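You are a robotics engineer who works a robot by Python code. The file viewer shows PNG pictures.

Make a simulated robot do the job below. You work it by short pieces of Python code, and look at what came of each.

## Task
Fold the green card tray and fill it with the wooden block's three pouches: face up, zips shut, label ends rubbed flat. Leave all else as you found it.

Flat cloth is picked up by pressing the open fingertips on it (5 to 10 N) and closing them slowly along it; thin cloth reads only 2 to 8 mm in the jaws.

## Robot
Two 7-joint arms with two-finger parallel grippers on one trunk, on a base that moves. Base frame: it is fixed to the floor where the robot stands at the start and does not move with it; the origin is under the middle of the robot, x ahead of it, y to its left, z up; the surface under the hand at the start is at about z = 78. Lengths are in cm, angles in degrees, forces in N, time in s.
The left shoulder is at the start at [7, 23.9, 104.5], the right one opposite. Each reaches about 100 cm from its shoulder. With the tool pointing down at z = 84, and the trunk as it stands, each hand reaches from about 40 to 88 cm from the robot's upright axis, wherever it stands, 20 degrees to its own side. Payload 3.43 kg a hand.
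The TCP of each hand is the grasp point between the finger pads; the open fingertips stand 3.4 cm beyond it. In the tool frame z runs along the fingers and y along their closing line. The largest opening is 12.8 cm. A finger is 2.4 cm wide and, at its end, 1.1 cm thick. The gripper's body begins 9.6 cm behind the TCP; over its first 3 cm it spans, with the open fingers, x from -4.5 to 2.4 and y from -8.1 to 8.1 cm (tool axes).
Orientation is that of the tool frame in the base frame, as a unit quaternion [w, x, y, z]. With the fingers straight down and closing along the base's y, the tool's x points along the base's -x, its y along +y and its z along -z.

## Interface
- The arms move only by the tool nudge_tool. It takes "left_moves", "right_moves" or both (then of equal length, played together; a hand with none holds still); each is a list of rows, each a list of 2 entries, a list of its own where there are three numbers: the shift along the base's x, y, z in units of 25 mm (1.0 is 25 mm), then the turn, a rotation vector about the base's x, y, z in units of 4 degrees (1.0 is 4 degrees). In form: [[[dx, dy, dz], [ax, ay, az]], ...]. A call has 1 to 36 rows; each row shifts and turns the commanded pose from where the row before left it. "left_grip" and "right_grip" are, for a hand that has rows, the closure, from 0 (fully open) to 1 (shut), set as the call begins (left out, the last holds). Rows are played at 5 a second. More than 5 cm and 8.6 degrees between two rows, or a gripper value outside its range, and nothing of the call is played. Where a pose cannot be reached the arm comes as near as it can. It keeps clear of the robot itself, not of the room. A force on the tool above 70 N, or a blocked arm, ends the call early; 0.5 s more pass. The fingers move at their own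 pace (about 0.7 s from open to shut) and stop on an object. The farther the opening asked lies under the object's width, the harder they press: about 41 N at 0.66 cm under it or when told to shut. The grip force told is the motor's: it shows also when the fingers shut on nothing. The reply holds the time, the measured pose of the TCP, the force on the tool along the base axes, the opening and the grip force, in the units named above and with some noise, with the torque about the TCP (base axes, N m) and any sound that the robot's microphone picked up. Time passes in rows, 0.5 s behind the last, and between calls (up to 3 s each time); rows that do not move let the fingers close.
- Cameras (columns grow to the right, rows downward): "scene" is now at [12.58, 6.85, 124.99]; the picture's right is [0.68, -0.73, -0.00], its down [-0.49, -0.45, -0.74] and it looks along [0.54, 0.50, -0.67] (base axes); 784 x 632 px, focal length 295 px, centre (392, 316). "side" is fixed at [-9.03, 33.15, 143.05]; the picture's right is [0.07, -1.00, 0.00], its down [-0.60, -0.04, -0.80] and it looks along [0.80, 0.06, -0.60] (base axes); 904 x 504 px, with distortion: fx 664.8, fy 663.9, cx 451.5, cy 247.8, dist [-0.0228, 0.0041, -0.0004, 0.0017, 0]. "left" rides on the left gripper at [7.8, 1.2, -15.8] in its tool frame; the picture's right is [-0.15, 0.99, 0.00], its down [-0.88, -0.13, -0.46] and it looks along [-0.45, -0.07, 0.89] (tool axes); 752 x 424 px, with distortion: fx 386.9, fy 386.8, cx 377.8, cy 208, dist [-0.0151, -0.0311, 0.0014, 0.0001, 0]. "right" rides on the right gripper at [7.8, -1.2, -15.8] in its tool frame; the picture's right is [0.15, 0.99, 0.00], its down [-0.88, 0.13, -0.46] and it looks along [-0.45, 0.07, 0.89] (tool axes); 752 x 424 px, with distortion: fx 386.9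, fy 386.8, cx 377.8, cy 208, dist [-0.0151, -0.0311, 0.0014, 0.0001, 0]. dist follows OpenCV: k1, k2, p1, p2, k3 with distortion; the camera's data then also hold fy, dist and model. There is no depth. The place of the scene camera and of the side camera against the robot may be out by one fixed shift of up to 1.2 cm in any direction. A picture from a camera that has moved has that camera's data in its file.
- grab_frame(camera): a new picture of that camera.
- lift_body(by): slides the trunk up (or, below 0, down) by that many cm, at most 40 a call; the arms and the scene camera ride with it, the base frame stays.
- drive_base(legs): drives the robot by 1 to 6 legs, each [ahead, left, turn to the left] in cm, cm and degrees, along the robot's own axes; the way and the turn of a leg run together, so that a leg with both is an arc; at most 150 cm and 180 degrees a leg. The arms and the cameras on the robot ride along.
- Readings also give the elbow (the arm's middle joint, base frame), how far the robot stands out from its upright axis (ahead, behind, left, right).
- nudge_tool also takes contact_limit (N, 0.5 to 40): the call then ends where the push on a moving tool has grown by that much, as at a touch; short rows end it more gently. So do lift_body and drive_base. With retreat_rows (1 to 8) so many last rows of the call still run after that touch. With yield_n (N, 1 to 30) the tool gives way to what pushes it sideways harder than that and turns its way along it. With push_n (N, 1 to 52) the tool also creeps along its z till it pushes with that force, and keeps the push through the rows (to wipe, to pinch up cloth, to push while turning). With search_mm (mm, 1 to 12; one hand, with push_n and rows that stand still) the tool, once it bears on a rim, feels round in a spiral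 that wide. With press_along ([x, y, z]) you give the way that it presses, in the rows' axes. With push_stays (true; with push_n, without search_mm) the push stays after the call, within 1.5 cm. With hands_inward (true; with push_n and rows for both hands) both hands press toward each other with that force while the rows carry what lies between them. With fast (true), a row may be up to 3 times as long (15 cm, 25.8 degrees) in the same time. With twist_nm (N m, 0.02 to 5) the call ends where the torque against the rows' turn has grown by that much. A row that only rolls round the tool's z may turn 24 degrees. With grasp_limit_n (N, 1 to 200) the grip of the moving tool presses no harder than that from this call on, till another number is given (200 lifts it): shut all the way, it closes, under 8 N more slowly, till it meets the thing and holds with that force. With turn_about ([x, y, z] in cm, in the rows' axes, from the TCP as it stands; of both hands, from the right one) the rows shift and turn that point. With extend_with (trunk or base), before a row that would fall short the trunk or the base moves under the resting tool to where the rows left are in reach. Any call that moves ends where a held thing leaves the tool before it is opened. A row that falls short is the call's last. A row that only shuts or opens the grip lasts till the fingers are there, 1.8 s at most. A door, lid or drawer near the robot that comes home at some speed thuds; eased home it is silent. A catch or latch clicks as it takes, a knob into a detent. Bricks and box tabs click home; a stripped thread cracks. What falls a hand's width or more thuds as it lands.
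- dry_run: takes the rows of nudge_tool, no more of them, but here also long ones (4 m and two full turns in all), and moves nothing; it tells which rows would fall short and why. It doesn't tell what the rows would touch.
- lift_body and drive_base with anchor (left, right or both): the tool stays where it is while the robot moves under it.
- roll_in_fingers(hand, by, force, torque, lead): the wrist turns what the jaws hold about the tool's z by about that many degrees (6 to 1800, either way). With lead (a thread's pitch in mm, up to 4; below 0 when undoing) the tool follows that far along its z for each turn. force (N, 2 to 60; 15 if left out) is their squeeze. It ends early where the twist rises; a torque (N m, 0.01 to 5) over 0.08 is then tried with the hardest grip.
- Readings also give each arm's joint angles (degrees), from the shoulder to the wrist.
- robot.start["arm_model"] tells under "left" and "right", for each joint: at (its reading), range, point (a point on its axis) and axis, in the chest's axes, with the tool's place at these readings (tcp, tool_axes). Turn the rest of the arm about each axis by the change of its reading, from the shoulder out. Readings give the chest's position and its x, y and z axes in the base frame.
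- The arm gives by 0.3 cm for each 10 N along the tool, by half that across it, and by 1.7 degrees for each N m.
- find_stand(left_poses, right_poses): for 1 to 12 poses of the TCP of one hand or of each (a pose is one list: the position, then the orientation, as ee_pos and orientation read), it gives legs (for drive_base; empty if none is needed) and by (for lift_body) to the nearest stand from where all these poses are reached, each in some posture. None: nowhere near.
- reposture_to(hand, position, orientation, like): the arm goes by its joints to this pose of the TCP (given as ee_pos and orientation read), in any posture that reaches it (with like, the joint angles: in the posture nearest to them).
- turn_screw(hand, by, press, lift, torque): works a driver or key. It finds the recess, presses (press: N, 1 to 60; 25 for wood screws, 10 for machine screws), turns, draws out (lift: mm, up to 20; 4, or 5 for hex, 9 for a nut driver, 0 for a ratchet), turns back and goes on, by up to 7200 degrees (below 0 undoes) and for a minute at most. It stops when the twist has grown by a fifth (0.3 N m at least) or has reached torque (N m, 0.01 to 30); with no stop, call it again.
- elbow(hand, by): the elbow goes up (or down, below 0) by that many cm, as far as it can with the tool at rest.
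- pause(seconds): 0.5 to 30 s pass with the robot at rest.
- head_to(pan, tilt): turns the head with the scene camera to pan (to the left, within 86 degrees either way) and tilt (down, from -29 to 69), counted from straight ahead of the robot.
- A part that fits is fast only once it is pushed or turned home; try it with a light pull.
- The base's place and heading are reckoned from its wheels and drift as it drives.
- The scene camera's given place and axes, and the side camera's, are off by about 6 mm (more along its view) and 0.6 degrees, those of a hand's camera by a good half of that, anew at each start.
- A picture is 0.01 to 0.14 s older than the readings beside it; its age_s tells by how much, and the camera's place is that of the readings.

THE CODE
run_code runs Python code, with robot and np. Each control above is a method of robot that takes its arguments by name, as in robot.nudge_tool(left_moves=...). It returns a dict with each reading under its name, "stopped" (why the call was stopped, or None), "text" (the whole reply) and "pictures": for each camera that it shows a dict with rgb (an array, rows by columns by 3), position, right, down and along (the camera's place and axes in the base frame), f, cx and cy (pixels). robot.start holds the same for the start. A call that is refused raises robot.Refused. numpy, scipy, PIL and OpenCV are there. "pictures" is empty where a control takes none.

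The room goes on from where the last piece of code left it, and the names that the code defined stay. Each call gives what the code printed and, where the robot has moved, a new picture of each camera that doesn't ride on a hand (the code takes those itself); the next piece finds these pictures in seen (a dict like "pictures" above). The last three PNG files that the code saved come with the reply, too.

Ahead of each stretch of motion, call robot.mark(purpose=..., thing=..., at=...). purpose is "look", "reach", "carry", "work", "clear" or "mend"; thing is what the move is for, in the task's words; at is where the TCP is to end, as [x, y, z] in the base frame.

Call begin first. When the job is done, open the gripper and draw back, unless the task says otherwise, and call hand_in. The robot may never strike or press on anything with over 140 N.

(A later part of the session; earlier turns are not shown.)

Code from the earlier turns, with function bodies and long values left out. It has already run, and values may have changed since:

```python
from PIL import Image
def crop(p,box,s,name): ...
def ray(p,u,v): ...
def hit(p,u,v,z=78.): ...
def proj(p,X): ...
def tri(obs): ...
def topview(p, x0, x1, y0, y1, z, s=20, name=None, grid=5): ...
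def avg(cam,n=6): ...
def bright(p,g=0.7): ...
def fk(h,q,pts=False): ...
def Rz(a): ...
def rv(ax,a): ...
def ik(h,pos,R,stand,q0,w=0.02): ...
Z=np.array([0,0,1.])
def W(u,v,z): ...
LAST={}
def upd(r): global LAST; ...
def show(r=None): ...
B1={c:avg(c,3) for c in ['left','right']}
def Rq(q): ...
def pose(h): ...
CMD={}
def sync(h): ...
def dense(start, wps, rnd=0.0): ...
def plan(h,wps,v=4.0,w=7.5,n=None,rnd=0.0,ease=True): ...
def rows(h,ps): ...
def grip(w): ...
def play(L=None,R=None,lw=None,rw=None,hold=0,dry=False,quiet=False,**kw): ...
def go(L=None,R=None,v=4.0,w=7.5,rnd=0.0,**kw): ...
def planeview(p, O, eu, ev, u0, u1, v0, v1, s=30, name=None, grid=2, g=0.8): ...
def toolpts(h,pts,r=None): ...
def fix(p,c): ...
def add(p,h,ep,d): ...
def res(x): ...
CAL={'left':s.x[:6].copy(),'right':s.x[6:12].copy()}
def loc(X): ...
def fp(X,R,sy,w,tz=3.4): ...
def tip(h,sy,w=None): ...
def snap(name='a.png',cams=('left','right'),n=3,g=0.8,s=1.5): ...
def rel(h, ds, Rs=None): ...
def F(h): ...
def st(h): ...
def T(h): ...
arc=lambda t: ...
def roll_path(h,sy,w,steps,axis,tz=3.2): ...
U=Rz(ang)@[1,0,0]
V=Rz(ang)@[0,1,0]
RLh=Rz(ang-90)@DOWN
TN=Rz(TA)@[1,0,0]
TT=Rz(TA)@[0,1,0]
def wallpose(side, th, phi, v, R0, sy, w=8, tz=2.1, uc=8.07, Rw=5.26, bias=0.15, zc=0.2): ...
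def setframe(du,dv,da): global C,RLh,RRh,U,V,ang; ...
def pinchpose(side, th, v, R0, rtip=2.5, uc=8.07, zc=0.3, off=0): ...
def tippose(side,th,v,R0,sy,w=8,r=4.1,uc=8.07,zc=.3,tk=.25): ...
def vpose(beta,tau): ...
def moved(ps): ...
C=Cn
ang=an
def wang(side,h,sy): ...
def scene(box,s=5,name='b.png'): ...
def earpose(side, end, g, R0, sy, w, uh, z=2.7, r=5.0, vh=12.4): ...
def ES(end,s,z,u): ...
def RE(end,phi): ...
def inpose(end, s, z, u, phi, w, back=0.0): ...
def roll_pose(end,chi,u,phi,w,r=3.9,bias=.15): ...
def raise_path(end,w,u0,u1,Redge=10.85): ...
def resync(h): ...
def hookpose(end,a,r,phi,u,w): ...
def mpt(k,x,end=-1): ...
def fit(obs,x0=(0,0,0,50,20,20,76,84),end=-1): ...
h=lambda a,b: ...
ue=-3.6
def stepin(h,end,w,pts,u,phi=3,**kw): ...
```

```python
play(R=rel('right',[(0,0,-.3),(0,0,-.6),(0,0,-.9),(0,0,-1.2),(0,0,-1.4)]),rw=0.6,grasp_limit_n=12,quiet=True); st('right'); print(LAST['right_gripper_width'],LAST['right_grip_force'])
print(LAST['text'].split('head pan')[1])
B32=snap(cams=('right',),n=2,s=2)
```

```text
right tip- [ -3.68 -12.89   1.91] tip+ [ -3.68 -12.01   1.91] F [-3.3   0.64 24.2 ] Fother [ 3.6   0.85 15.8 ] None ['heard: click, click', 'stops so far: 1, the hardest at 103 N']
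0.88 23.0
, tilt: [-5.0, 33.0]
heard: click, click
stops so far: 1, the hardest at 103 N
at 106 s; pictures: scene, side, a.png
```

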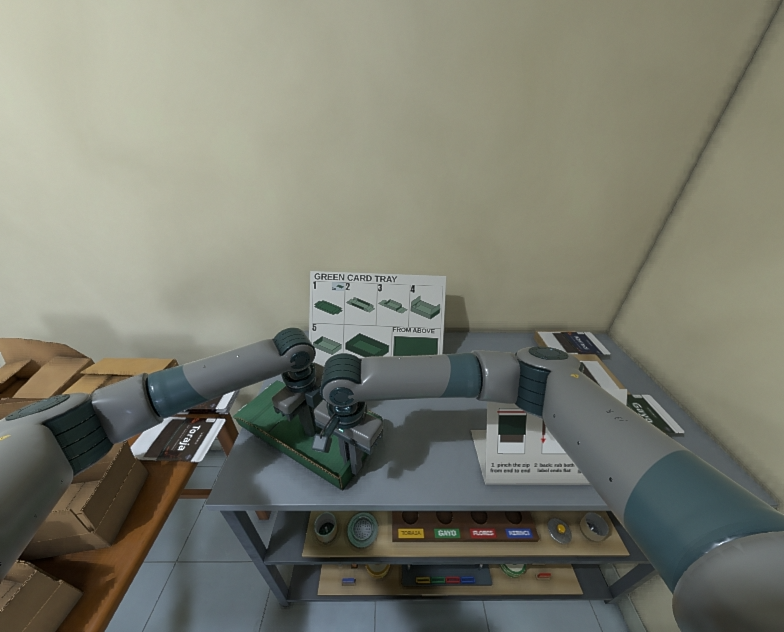

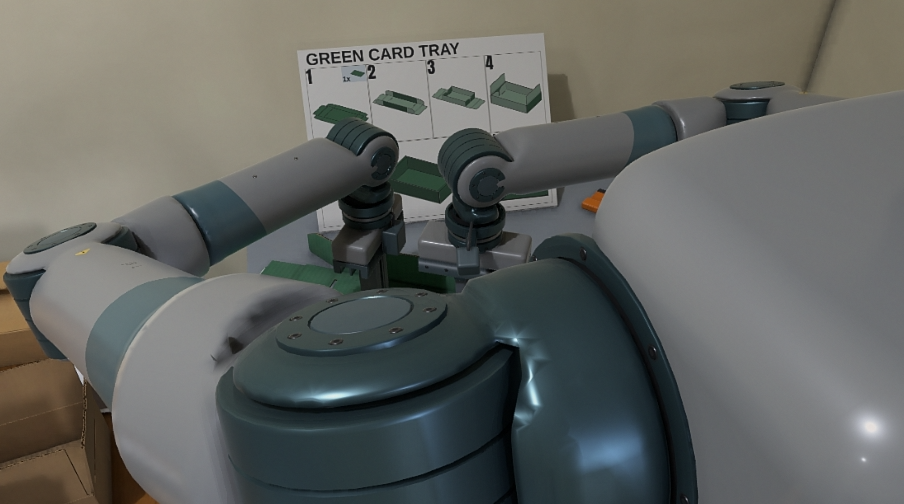

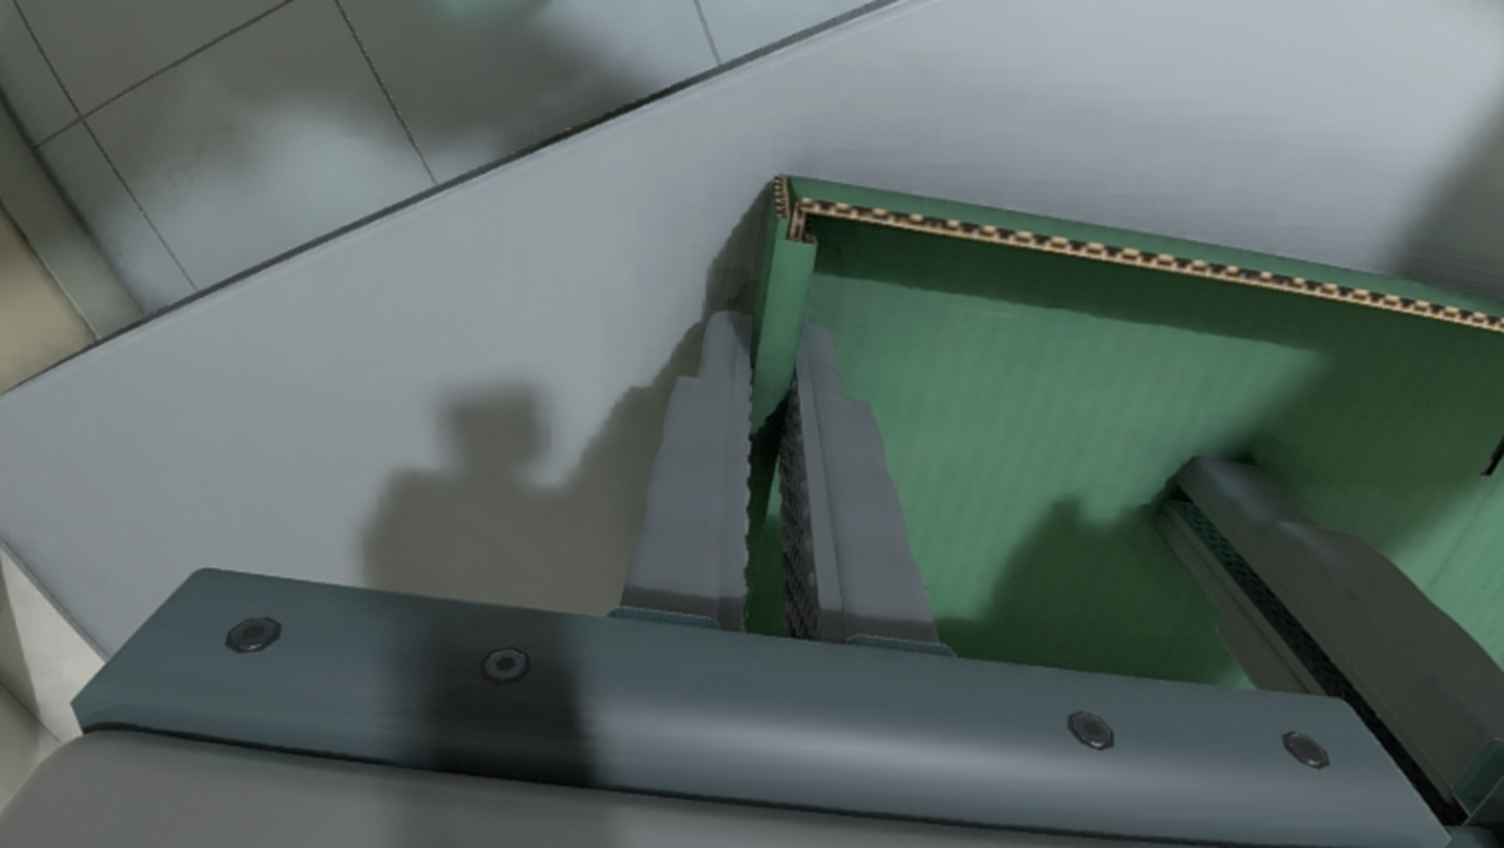

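```python
print(LAST['chest position'],LAST['trunk travel left (down, up)'],ang,C)
for u,v in [(-7.5,23.7),(-5.7,22.8),(-5.7,25.5),(-8.1,26.2),(7.5,23.7),(-8.1,12.7),(-8.1,-12.9)]:
    X=W(u,v,0); print(u,v,round(X@TN,1),round(X@TT,1))
pl=fix(B1['left'],CAL['left']); pr=fix(B1['right'],CAL['right'])
crop(bright(pl),(360,170,520,340),6,'a.png'); crop(bright(pr),(540,80,720,290),5,'c.png')
```

```text
[7.68, 11.89, 122.16] [-70.1, 23.9] -11.799999999999999 [59.36 45.5  78.  ]
-7.5 23.7 75.6 49.5
-5.7 22.8 76.7 47.8
-5.7 25.5 78.1 50.2
-8.1 26.2 76.3 52.0
7.5 23.7 88.7 42.1
-8.1 12.7 69.7 40.2
-8.1 -12.9 57.0 18.0
at 106 s; pictures: a.png, c.png
```

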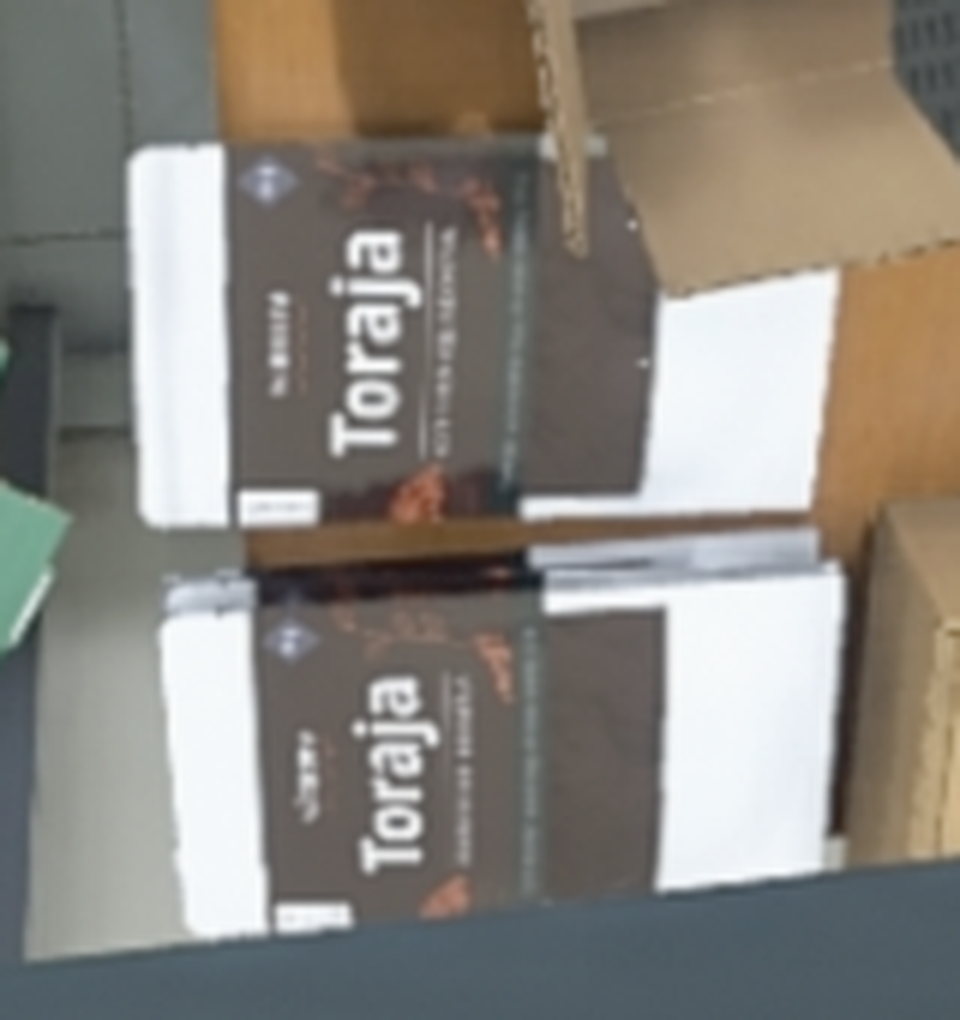

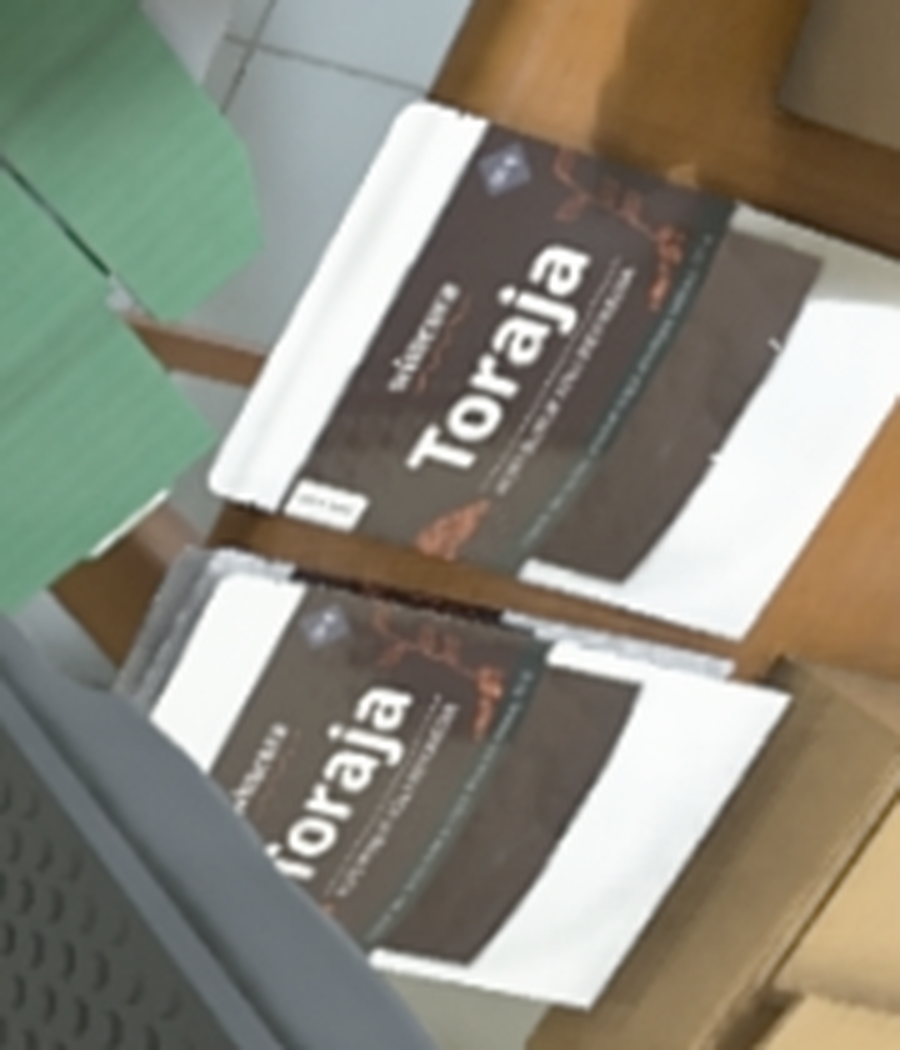

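```python
for nm,a,b in [('single far',(383.8,257.5),(582,178)),('single near',(381.5,195),(620.5,100)),('stack top',(386.7,273),(585.6,195)),('stack bottom',(387.5,266),(577.5,189.5))]:
    X,e=tri([(pl,*a),(pr,*b)]); print(nm,X,round(X@TN,1),round(X@TT,1),e)
```

```text
single far [57.02 73.47 75.71] 76.7 52.5 [0.07, 0.07]
single near [45.72 70.27 75.31] 65.0 52.9 [0.01, 0.01]
stack top [58.57 74.33 77.85] 78.5 52.9 [0.08, 0.08]
stack bottom [58.84 74.57 75.27] 78.8 53.0 [0.02, 0.02]
at 106 s; pictures: none, as the robot has not moved
```

```python
p,R=pose('right'); CMD['right']=(p-Z*1.1,R)
Rh=RE(-1,-2.0)
tgt=fp(W(-3.2,-3.5,.75),Rh,1,10)
robot.mark(purpose='reach',thing='green card tray: hold its base down',at=tgt[0].tolist())
play(R=[(p-Z*.3,R),(p,R),(p+V*1.5,R),(p+V*3.2-Z*.5,Rh),tgt],rw=10,grasp_limit_n=200,quiet=True); st('right')
play(R=[CMD['right']]*5,push_n=14,push_stays=True,quiet=True); st('right')
p,R=pose('left'); CMD['left']=(p-Z*.8,R)
e0=earpose(-1,1,-16,RLh,0,.5,8.3)
robot.mark(purpose='reach',thing='green card tray: near left ear',at=e0[0].tolist())
Lw=[(W(-1.5,7,9),RLh),(W(-4,13,10.2),RLh),(e0[0]+Z*4,RLh),e0]
go(L=Lw,v=3.2,rnd=1.5,quiet=True); st('left')
B33=snap()
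```

```text
right tip- [ -3.22 -13.62   1.32] tip+ [-3.24 -3.64  1.09] F [-3.58 -3.91  2.6 ] Fother [ 2.83  4.06 16.1 ] None ['stops so far: 1, the hardest at 103 N']
    right tip- [ -3.28 -13.46   0.47] tip+ [-3.31 -3.46  0.33] F [-1.82 -3.04  8.3 ] Fother [ 2.54  3.49 15.9 ] None ['stops so far: 1, the hardest at 103 N']
    left tip- [-11.91  16.48   2.66] tip+ [-11.38  16.48   2.66] F [ 0.08 -0.39 -0.2 ] Fother [-1.56 -5.74 13.1 ] None ['stops so far: 1, the hardest at 103 N']
at 111 s; pictures: scene, side, a.png
```

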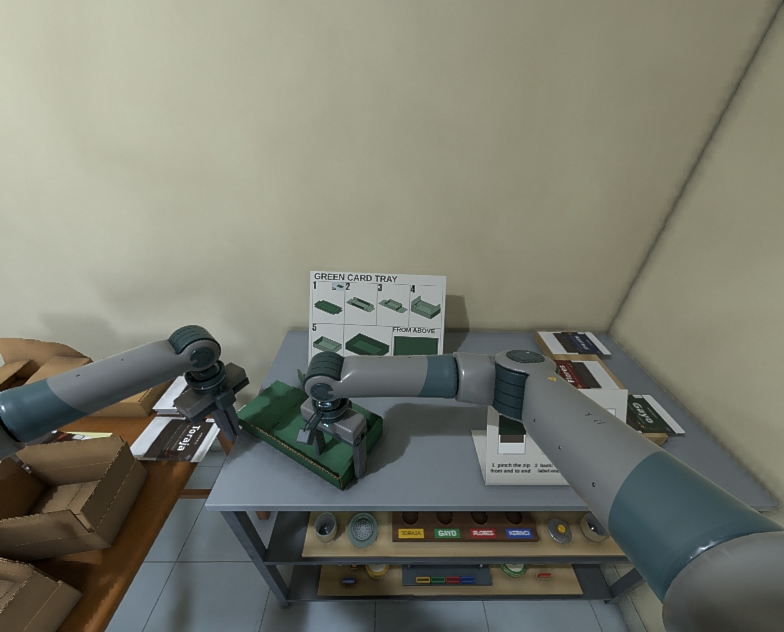

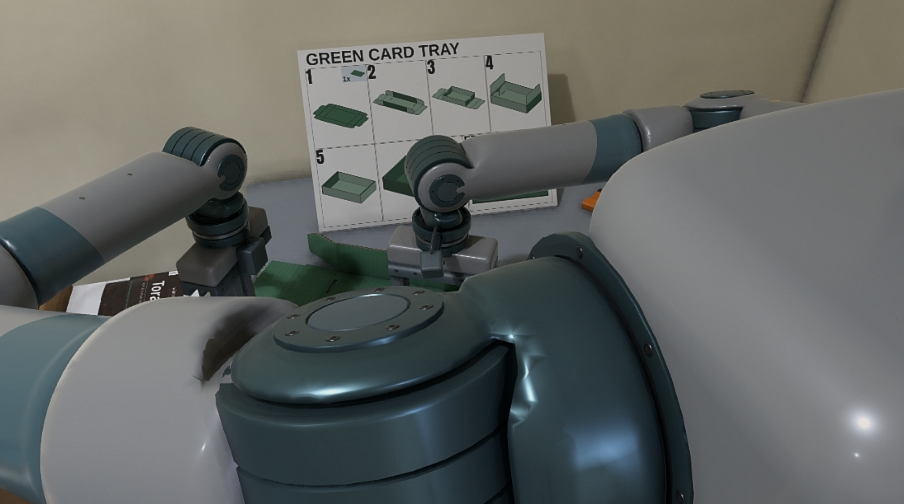

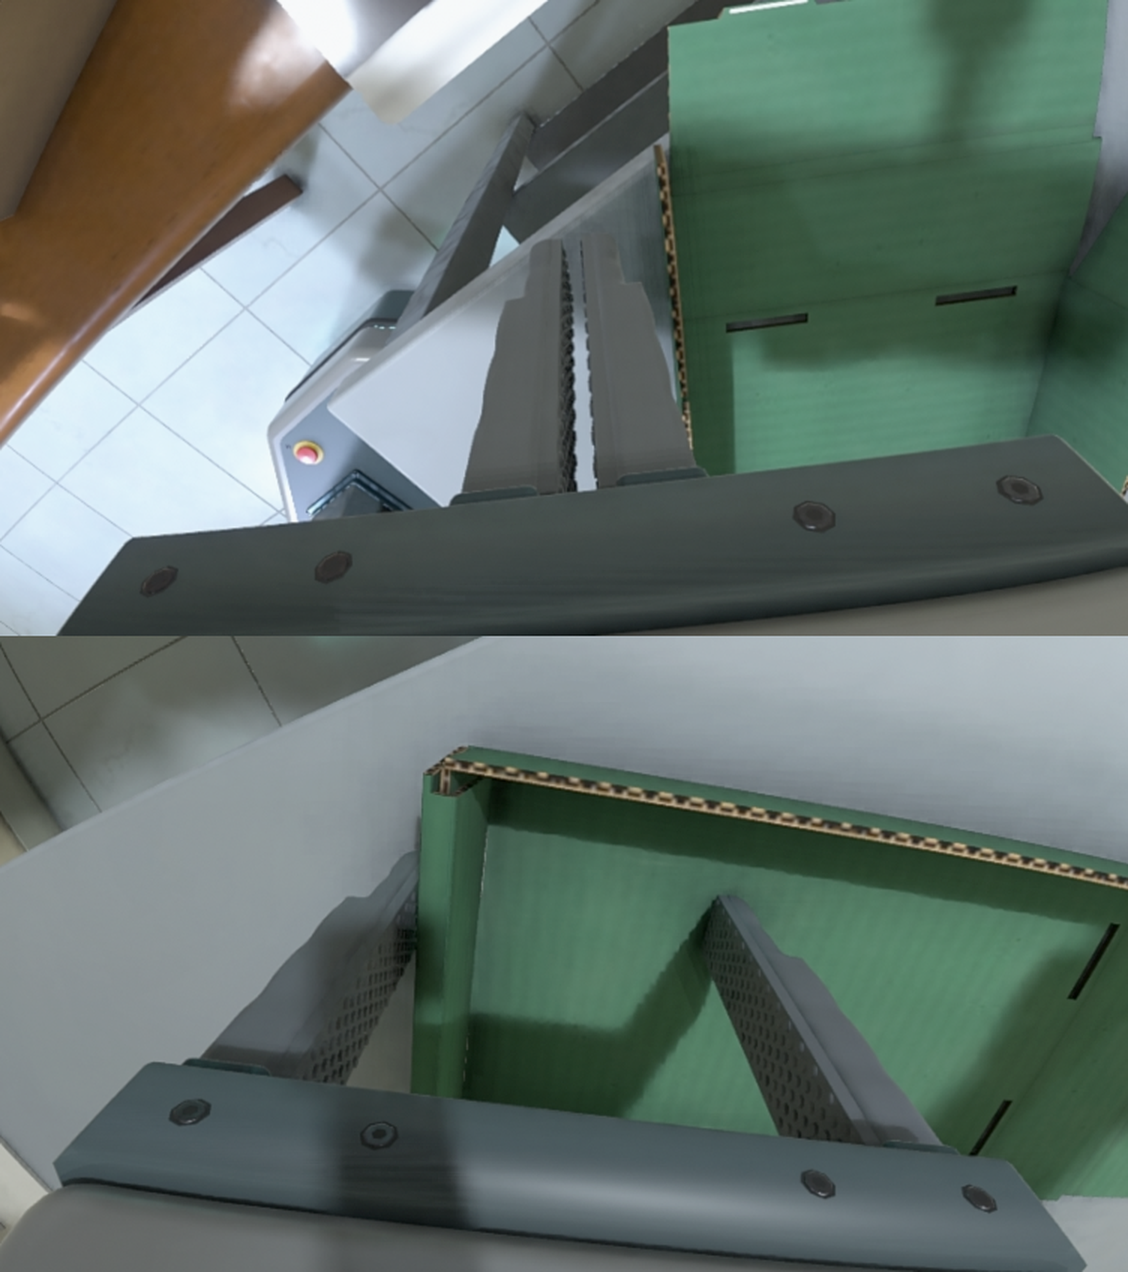

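```python
planeview(B33['left'],W(0,0,.3),U,V,-12,14,4,26,40,'c.png',grid=1)
planeview(B33['left'],W(0,0,5.3),U,V,-12,14,4,26,40,'b.png',grid=1);
```

```text
at 111 s; pictures: c.png, b.png
```

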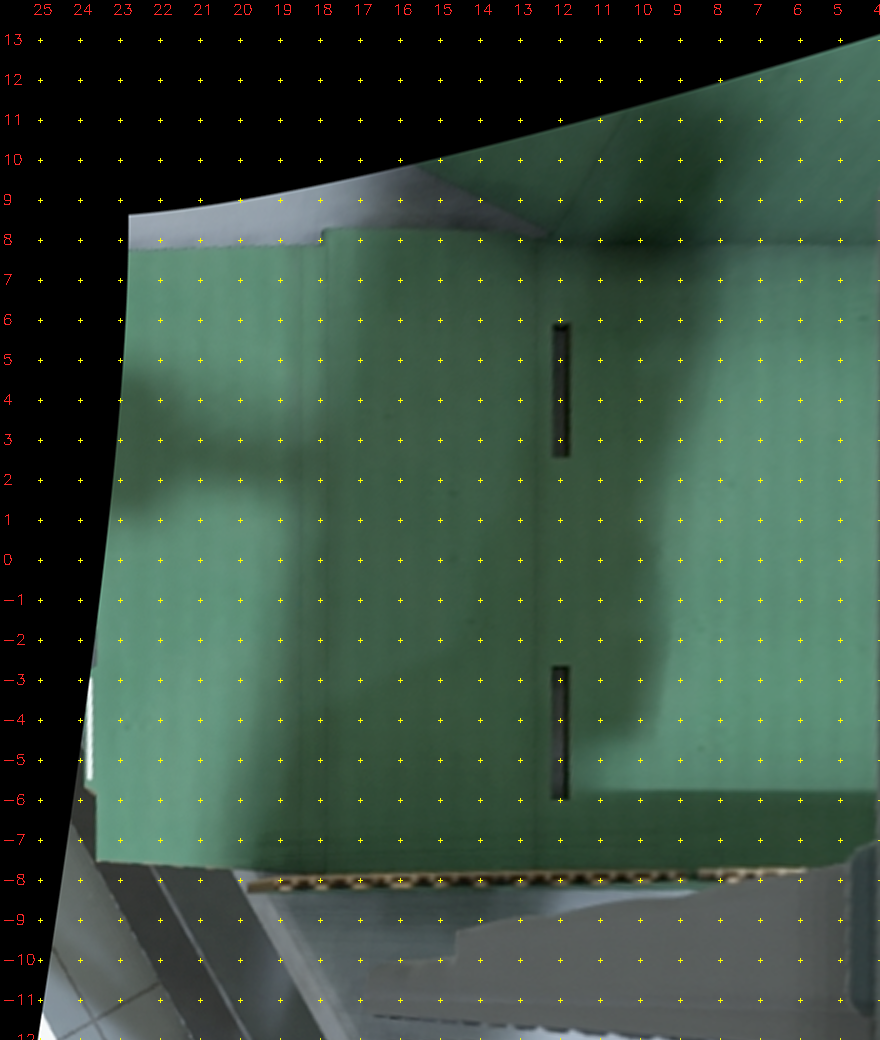

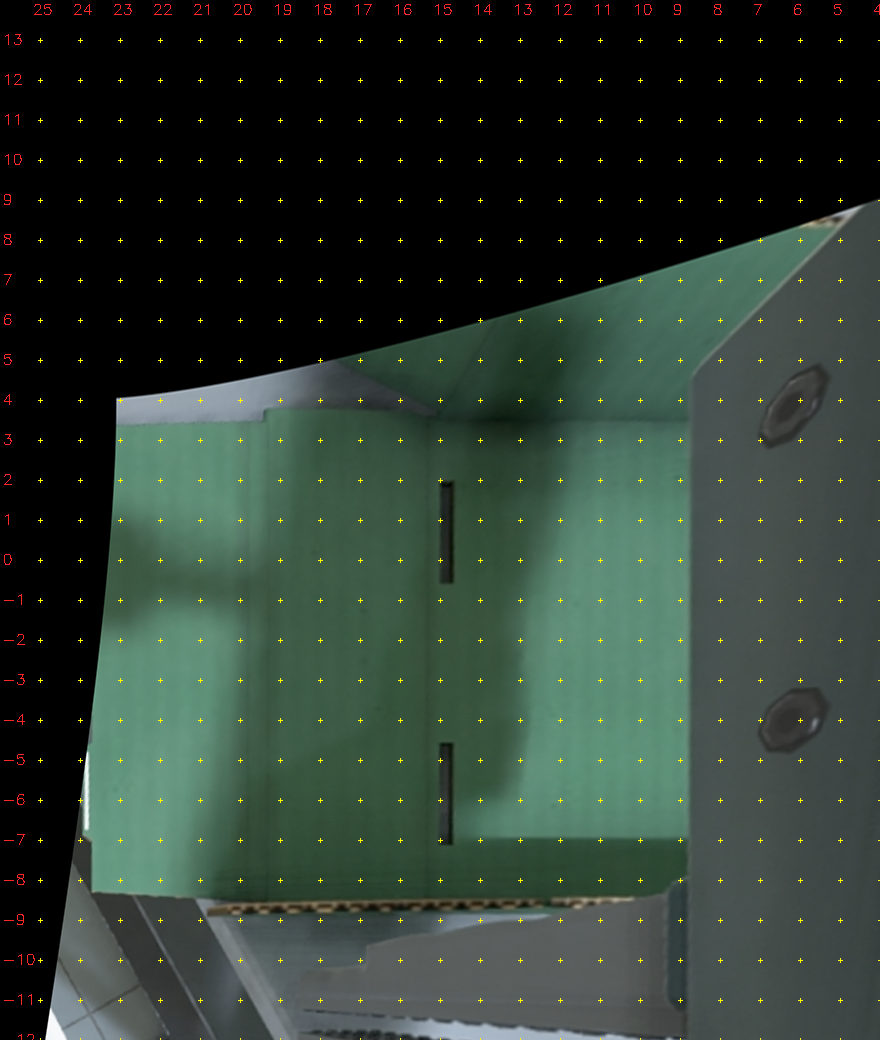

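```python
setframe(-.03,.05,0); sync('left')
robot.mark(purpose='work',thing='green card tray: fold the near left ear in',at=earpose(-1,1,152,RLh,0,.5,8.4)[0].tolist())
ps=[earpose(-1,1,g,RLh,0,.5,8.4) for g in (0,20,42,64,86,106,124,140,150,154,140,115,90,66)]
play(L=ps,quiet=True); st('left')
B34=snap(None,cams=('left',),n=1)
e0=earpose(1,1,-35,RLh,0,.5,8.4,r=4.7)
robot.mark(purpose='work',thing='green card tray: fold the far left ear in',at=earpose(1,1,152,RLh,0,.5,8.4)[0].tolist())
ps=plan('left',[(W(2,16.5,10.0),RLh),(e0[0]+Z*3.9+U*.3,RLh),e0],3.2,7,None,1.5)
print(loc(e0[0]),e0[0]@TN)
play(L=ps,quiet=True); st('left')
B35=snap(None,cams=('left',),n=1)
Image.fromarray(np.vstack([bright(B['left'])['rgb'] for B in (B34,B35)])).resize((1128,1272),Image.LANCZOS).save('a.png')
```

```text
left tip- [-4.72 16.2   2.49] tip+ [-4.19 16.19  2.49] F [ 0.04 -0.2   0.  ] Fother [-1.83 -3.96 13.  ] None ['stops so far: 1, the hardest at 103 N']
[12.69 15.13  6.1 ] 88.93411579687704
    left tip- [12.49 15.23  2.66] tip+ [13.02 15.23  2.66] F [-0.59 -0.12 -0.4 ] Fother [-1.15 -2.79 12.6 ] None ['stops so far: 1, the hardest at 103 N']
at 117 s; pictures: scene, side, a.png
```

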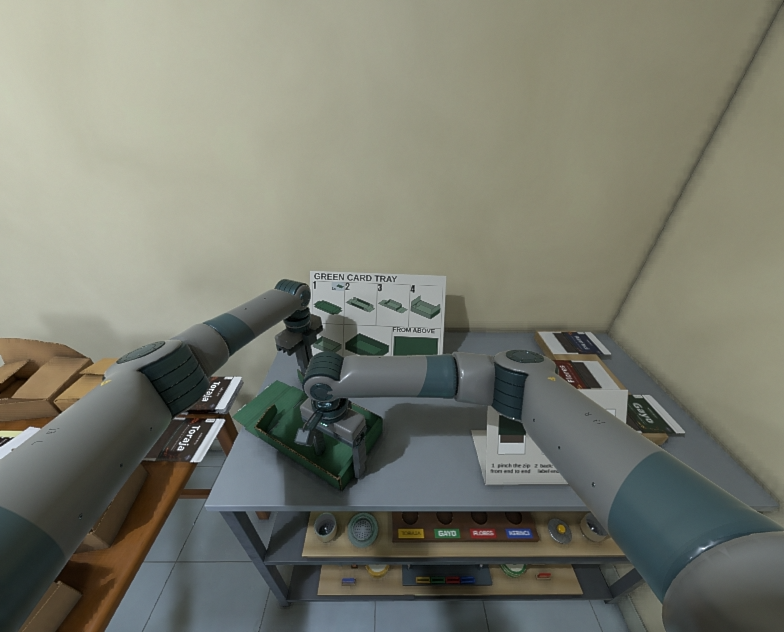

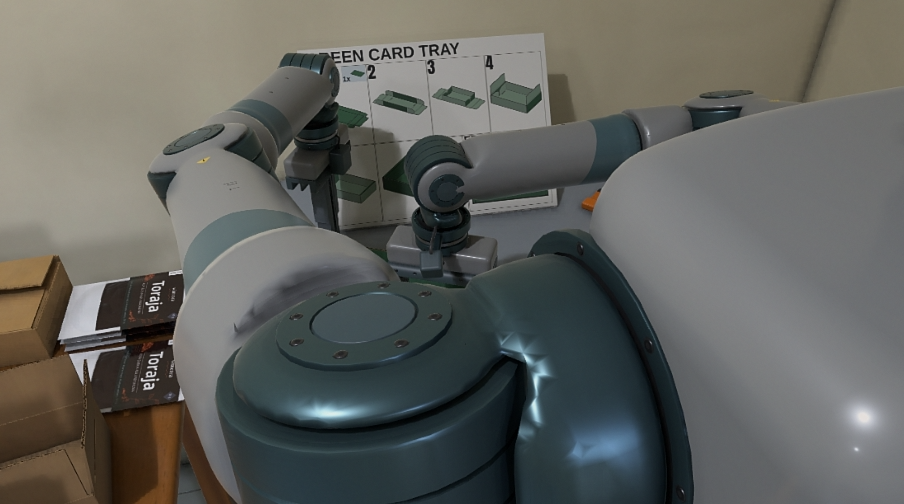

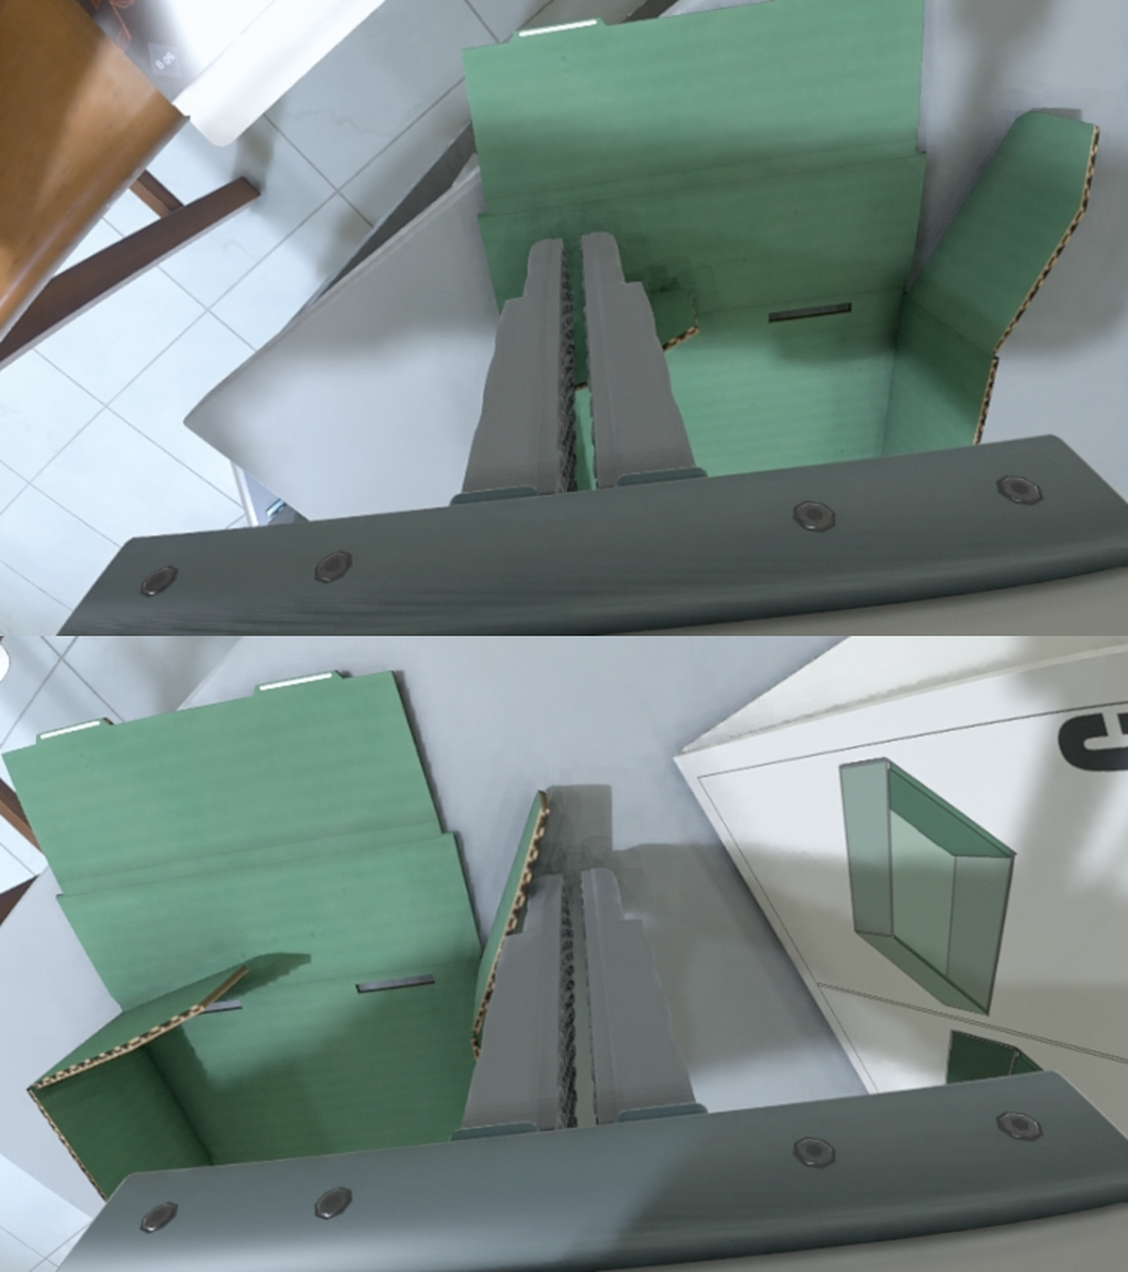

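```python
ps=[earpose(1,1,g,RLh,0,.5,8.4,r=r) for g,r in ((-18,4.8),(5,5),(30,5),(55,5),(78,5),(100,5),(120,5),(138,5),(150,5),(154,5),(140,5),(115,5),(90,5),(66,5))]
play(L=ps,quiet=True); st('left')
B36=snap('c.png',cams=('left',),n=1)
sc=avg('scene',3); crop(bright(sc),(0,340,260,580),5,'b.png')
crop(bright(pl),(400,0,660,260),4.5,'a.png')
```

```text
left tip- [ 4.24 16.38  2.54] tip+ [ 4.77 16.38  2.54] F [ 0.92  0.5  -0.2 ] Fother [-2.22 -2.1  12.9 ] None ['stops so far: 1, the hardest at 103 N']
at 121 s; pictures: scene, side, c.png, b.png, a.png
```

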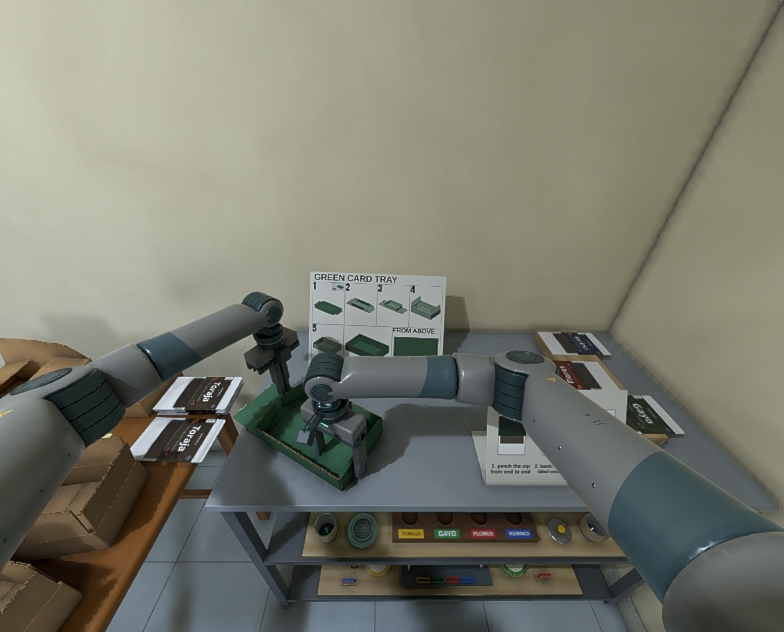

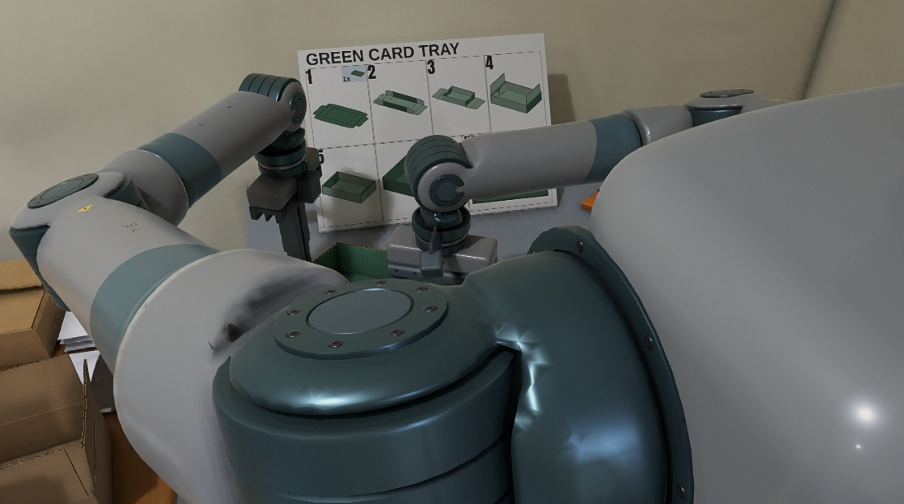

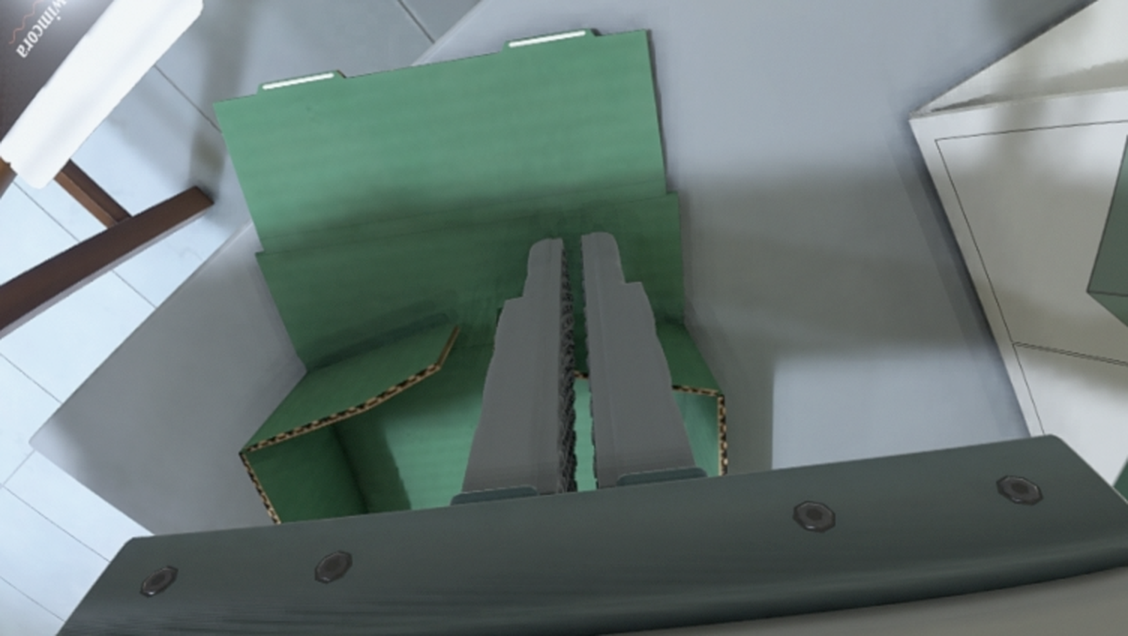

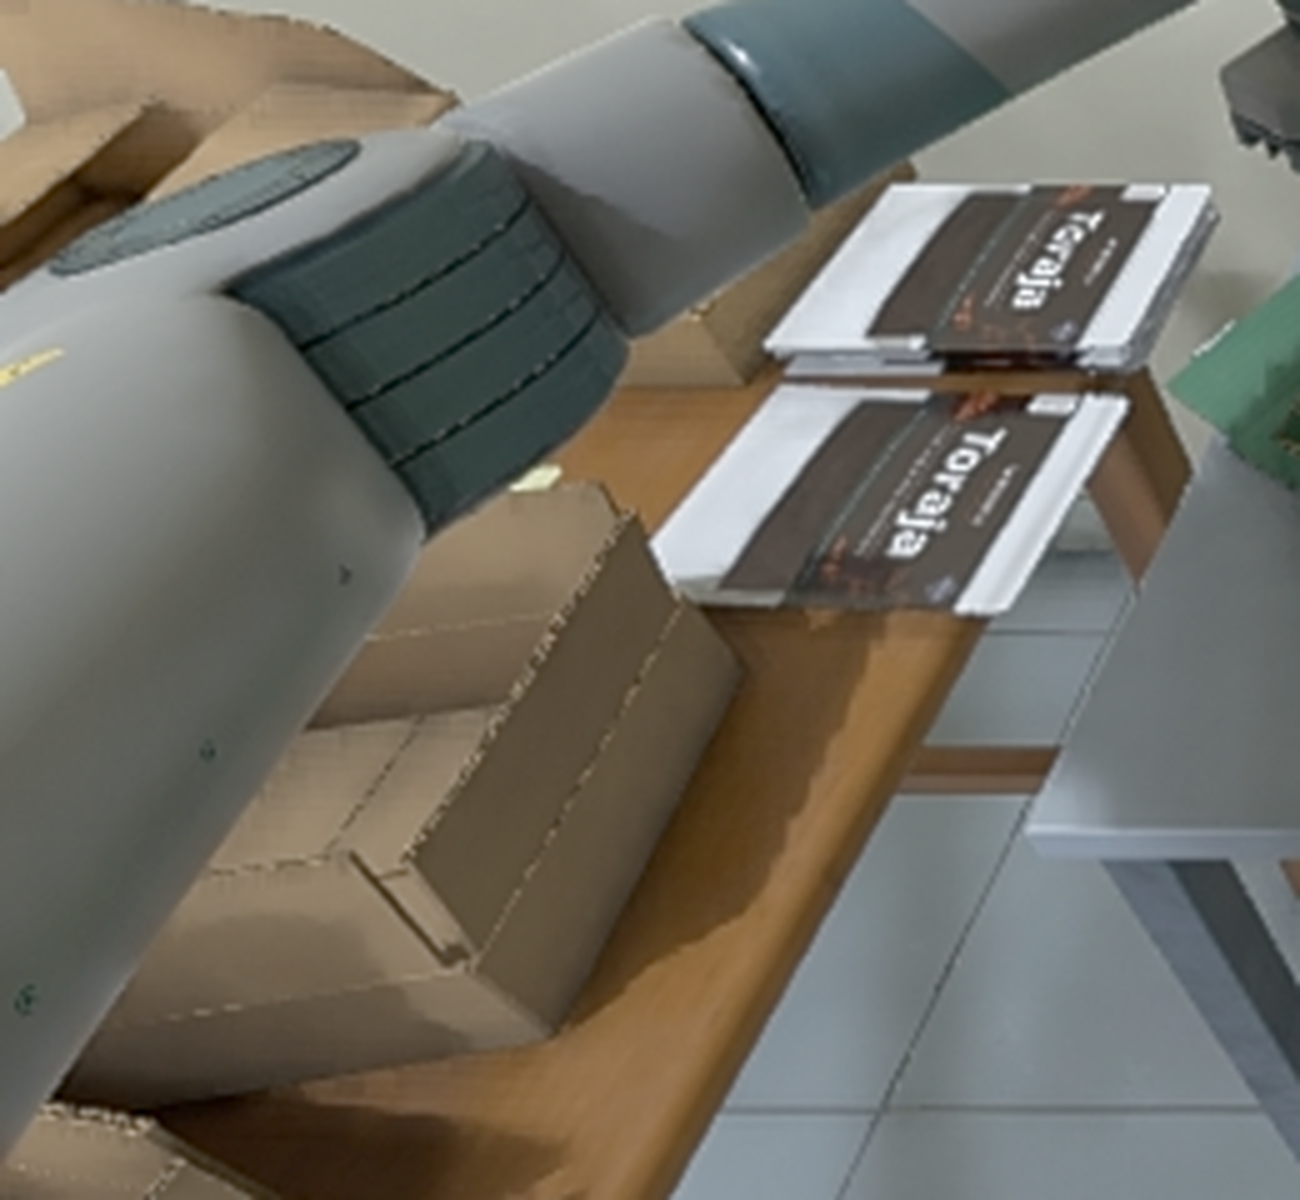

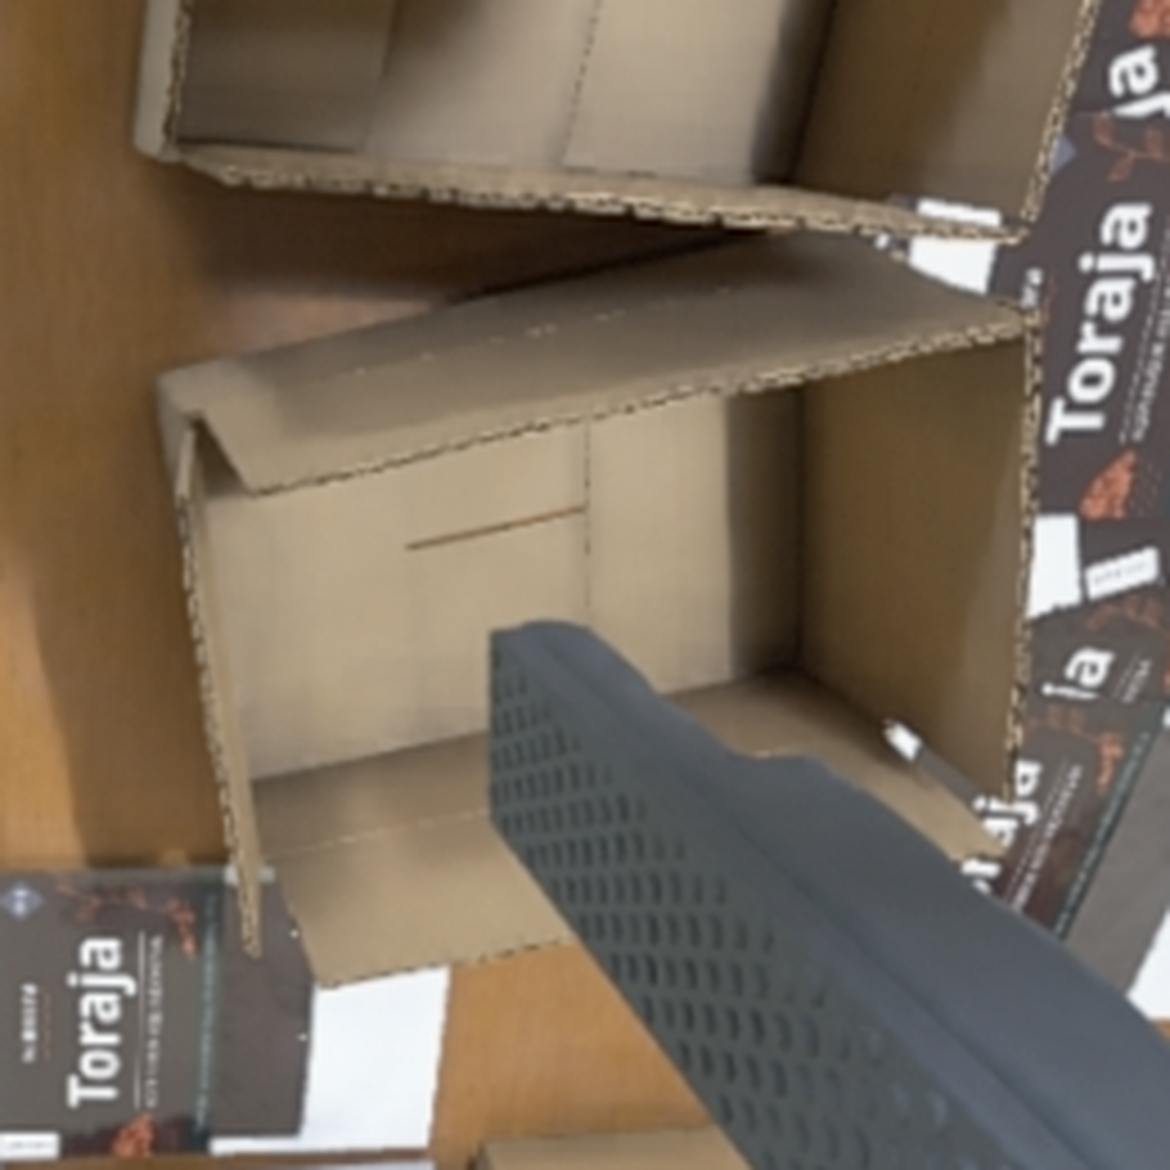

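```python
sd=avg('side',1)
X,e=tri([(pl,472,219),(sc,120.6,436.6),(sd,70,355)]); print(X,X@TN,X@TT,e)
sync('left'); w0=.4
def hookpose(end,a,r,phi,u,w): 
    t=np.radians(a); return fp(ES(end,-r*np.cos(t),.1+r*np.sin(t),u),RE(end,phi),-end,w+2.2,1.8)
uh=-6.9
Lw=[(W(0,20.5,7.5),Rz(30)@RLh),inpose(1,-12.6,2.6,uh,18,w0,1.1),hookpose(1,-.3,11.65,22,uh,w0)]
reach=plan('left',Lw,3.5,7.5,None,1.5)
p,R=Lw[-1]
for nm,t in [('cam',[9.8,1.2,-15.8]),('body',[2.4,8.1,-9.6]),('body2',[-4.5,8.1,-9.6]),('tipout',[1.2,1.3,3.4]),('tipout',[-1.2,1.3,3.4]),('thick',[1.2,2.1,.9]),('thick',[-1.2,2.1,.9]),('in',[-1.2,-1.3,3.4])]:
    X=p+R@t; print(nm,round(X@TN,1),round(X@TT,1),round(X[2],1))
rp=[hookpose(1,a,r,phi,uh,w0) for a,r,phi in [(0,11.0,22),(3,10.9,22),(7,10.85,22),(12,10.8,22),(18,10.75,22),(25,10.65,22),(32,10.55,21),(39,10.45,20),(46,10.4,18),(53,10.3,16),(60,10.3,14)]]
play(L=reach+rp,dry=True)
```

```text
[40.95 80.86 88.72] 63.70694126555993 64.47037436468392 [0.66, 1.8, 1.19]
cam 72.3 62.3 93.4
body 80.7 62.2 85.1
body2 86.7 58.8 85.1
tipout 76.2 51.9 75.6
tipout 78.3 50.7 75.6
thick 77.1 53.3 77.6
thick 79.1 52.1 77.6
in 77.1 48.6 76.6
every row is in reach
at 121 s; pictures: scene, side
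```

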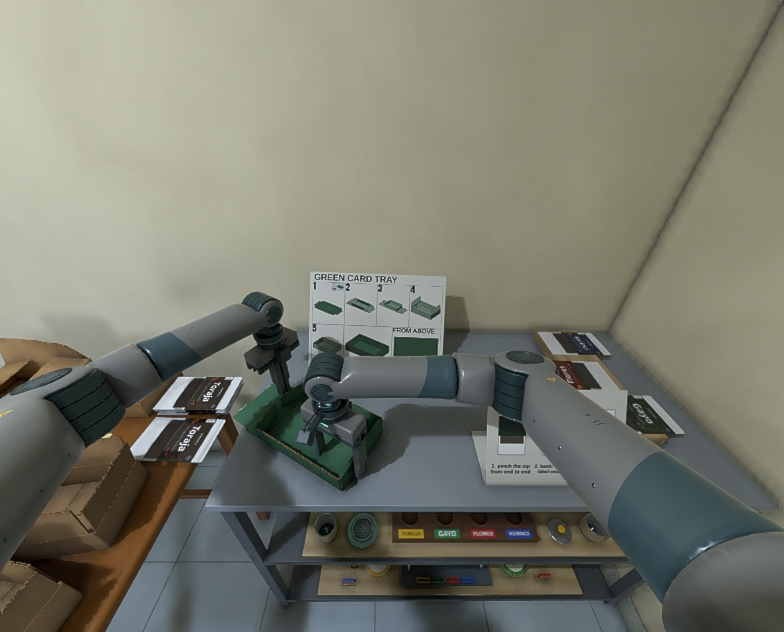

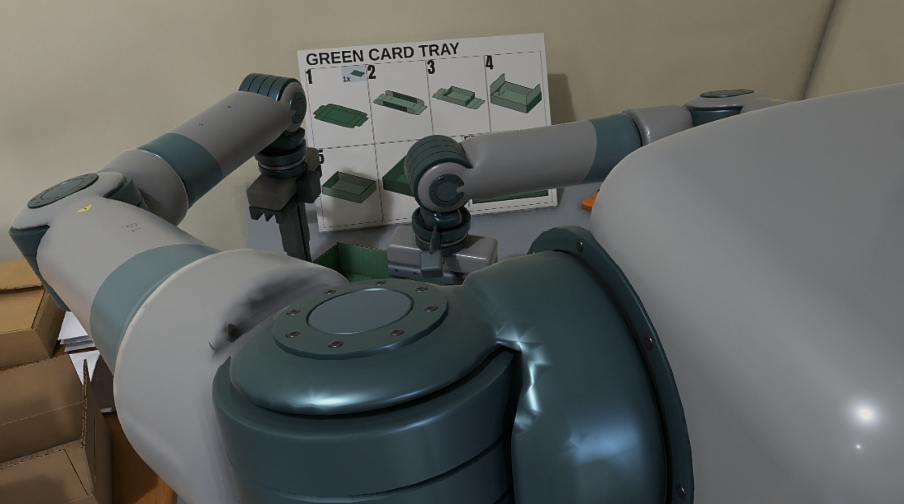

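```python
Lw=[(W(0,20.5,7.5),Rz(30)@RLh),inpose(1,-12.3,2.6,uh,17,w0,1.1),hookpose(1,-.3,11.55,21,uh,w0)]
robot.mark(purpose='reach',thing='green card tray: left end flap',at=Lw[-1][0].tolist())
play(L=plan('left',Lw,3.5,7.5,None,1.5),lw=w0,quiet=True); st('left'); print(LAST['chest position'])
B37=snap(None,cams=('left',),n=1)
sync('left')
robot.mark(purpose='work',thing='green card tray: fold the left end wall up',at=rp[-1][0].tolist())
play(L=rp[:5],quiet=True); st('left'); print(LAST['chest position'])
B38=snap(None,cams=('left',),n=1)
Image.fromarray(np.vstack([bright(B['left'])['rgb'] for B in (B37,B38)])).resize((1128,1272),Image.LANCZOS).save('a.png')
```

```text
left tip- [-6.89 24.38 -1.69] tip+ [-6.89 24.87 -1.88] F [-0.18 -0.14 -0.5 ] Fother [-1.94 -2.45 13.4 ] None ['stops so far: 1, the hardest at 103 N']
[7.88, 12.0, 122.14]
    left tip- [-7.02 23.46  1.51] tip+ [-7.02 23.9   1.33] F [-1.53  4.38  0.1 ] Fother [-2.11 -3.61 13.8 ] None ['stops so far: 1, the hardest at 103 N']
[7.72, 12.04, 122.34]
at 126 s; pictures: scene, side, a.png
```

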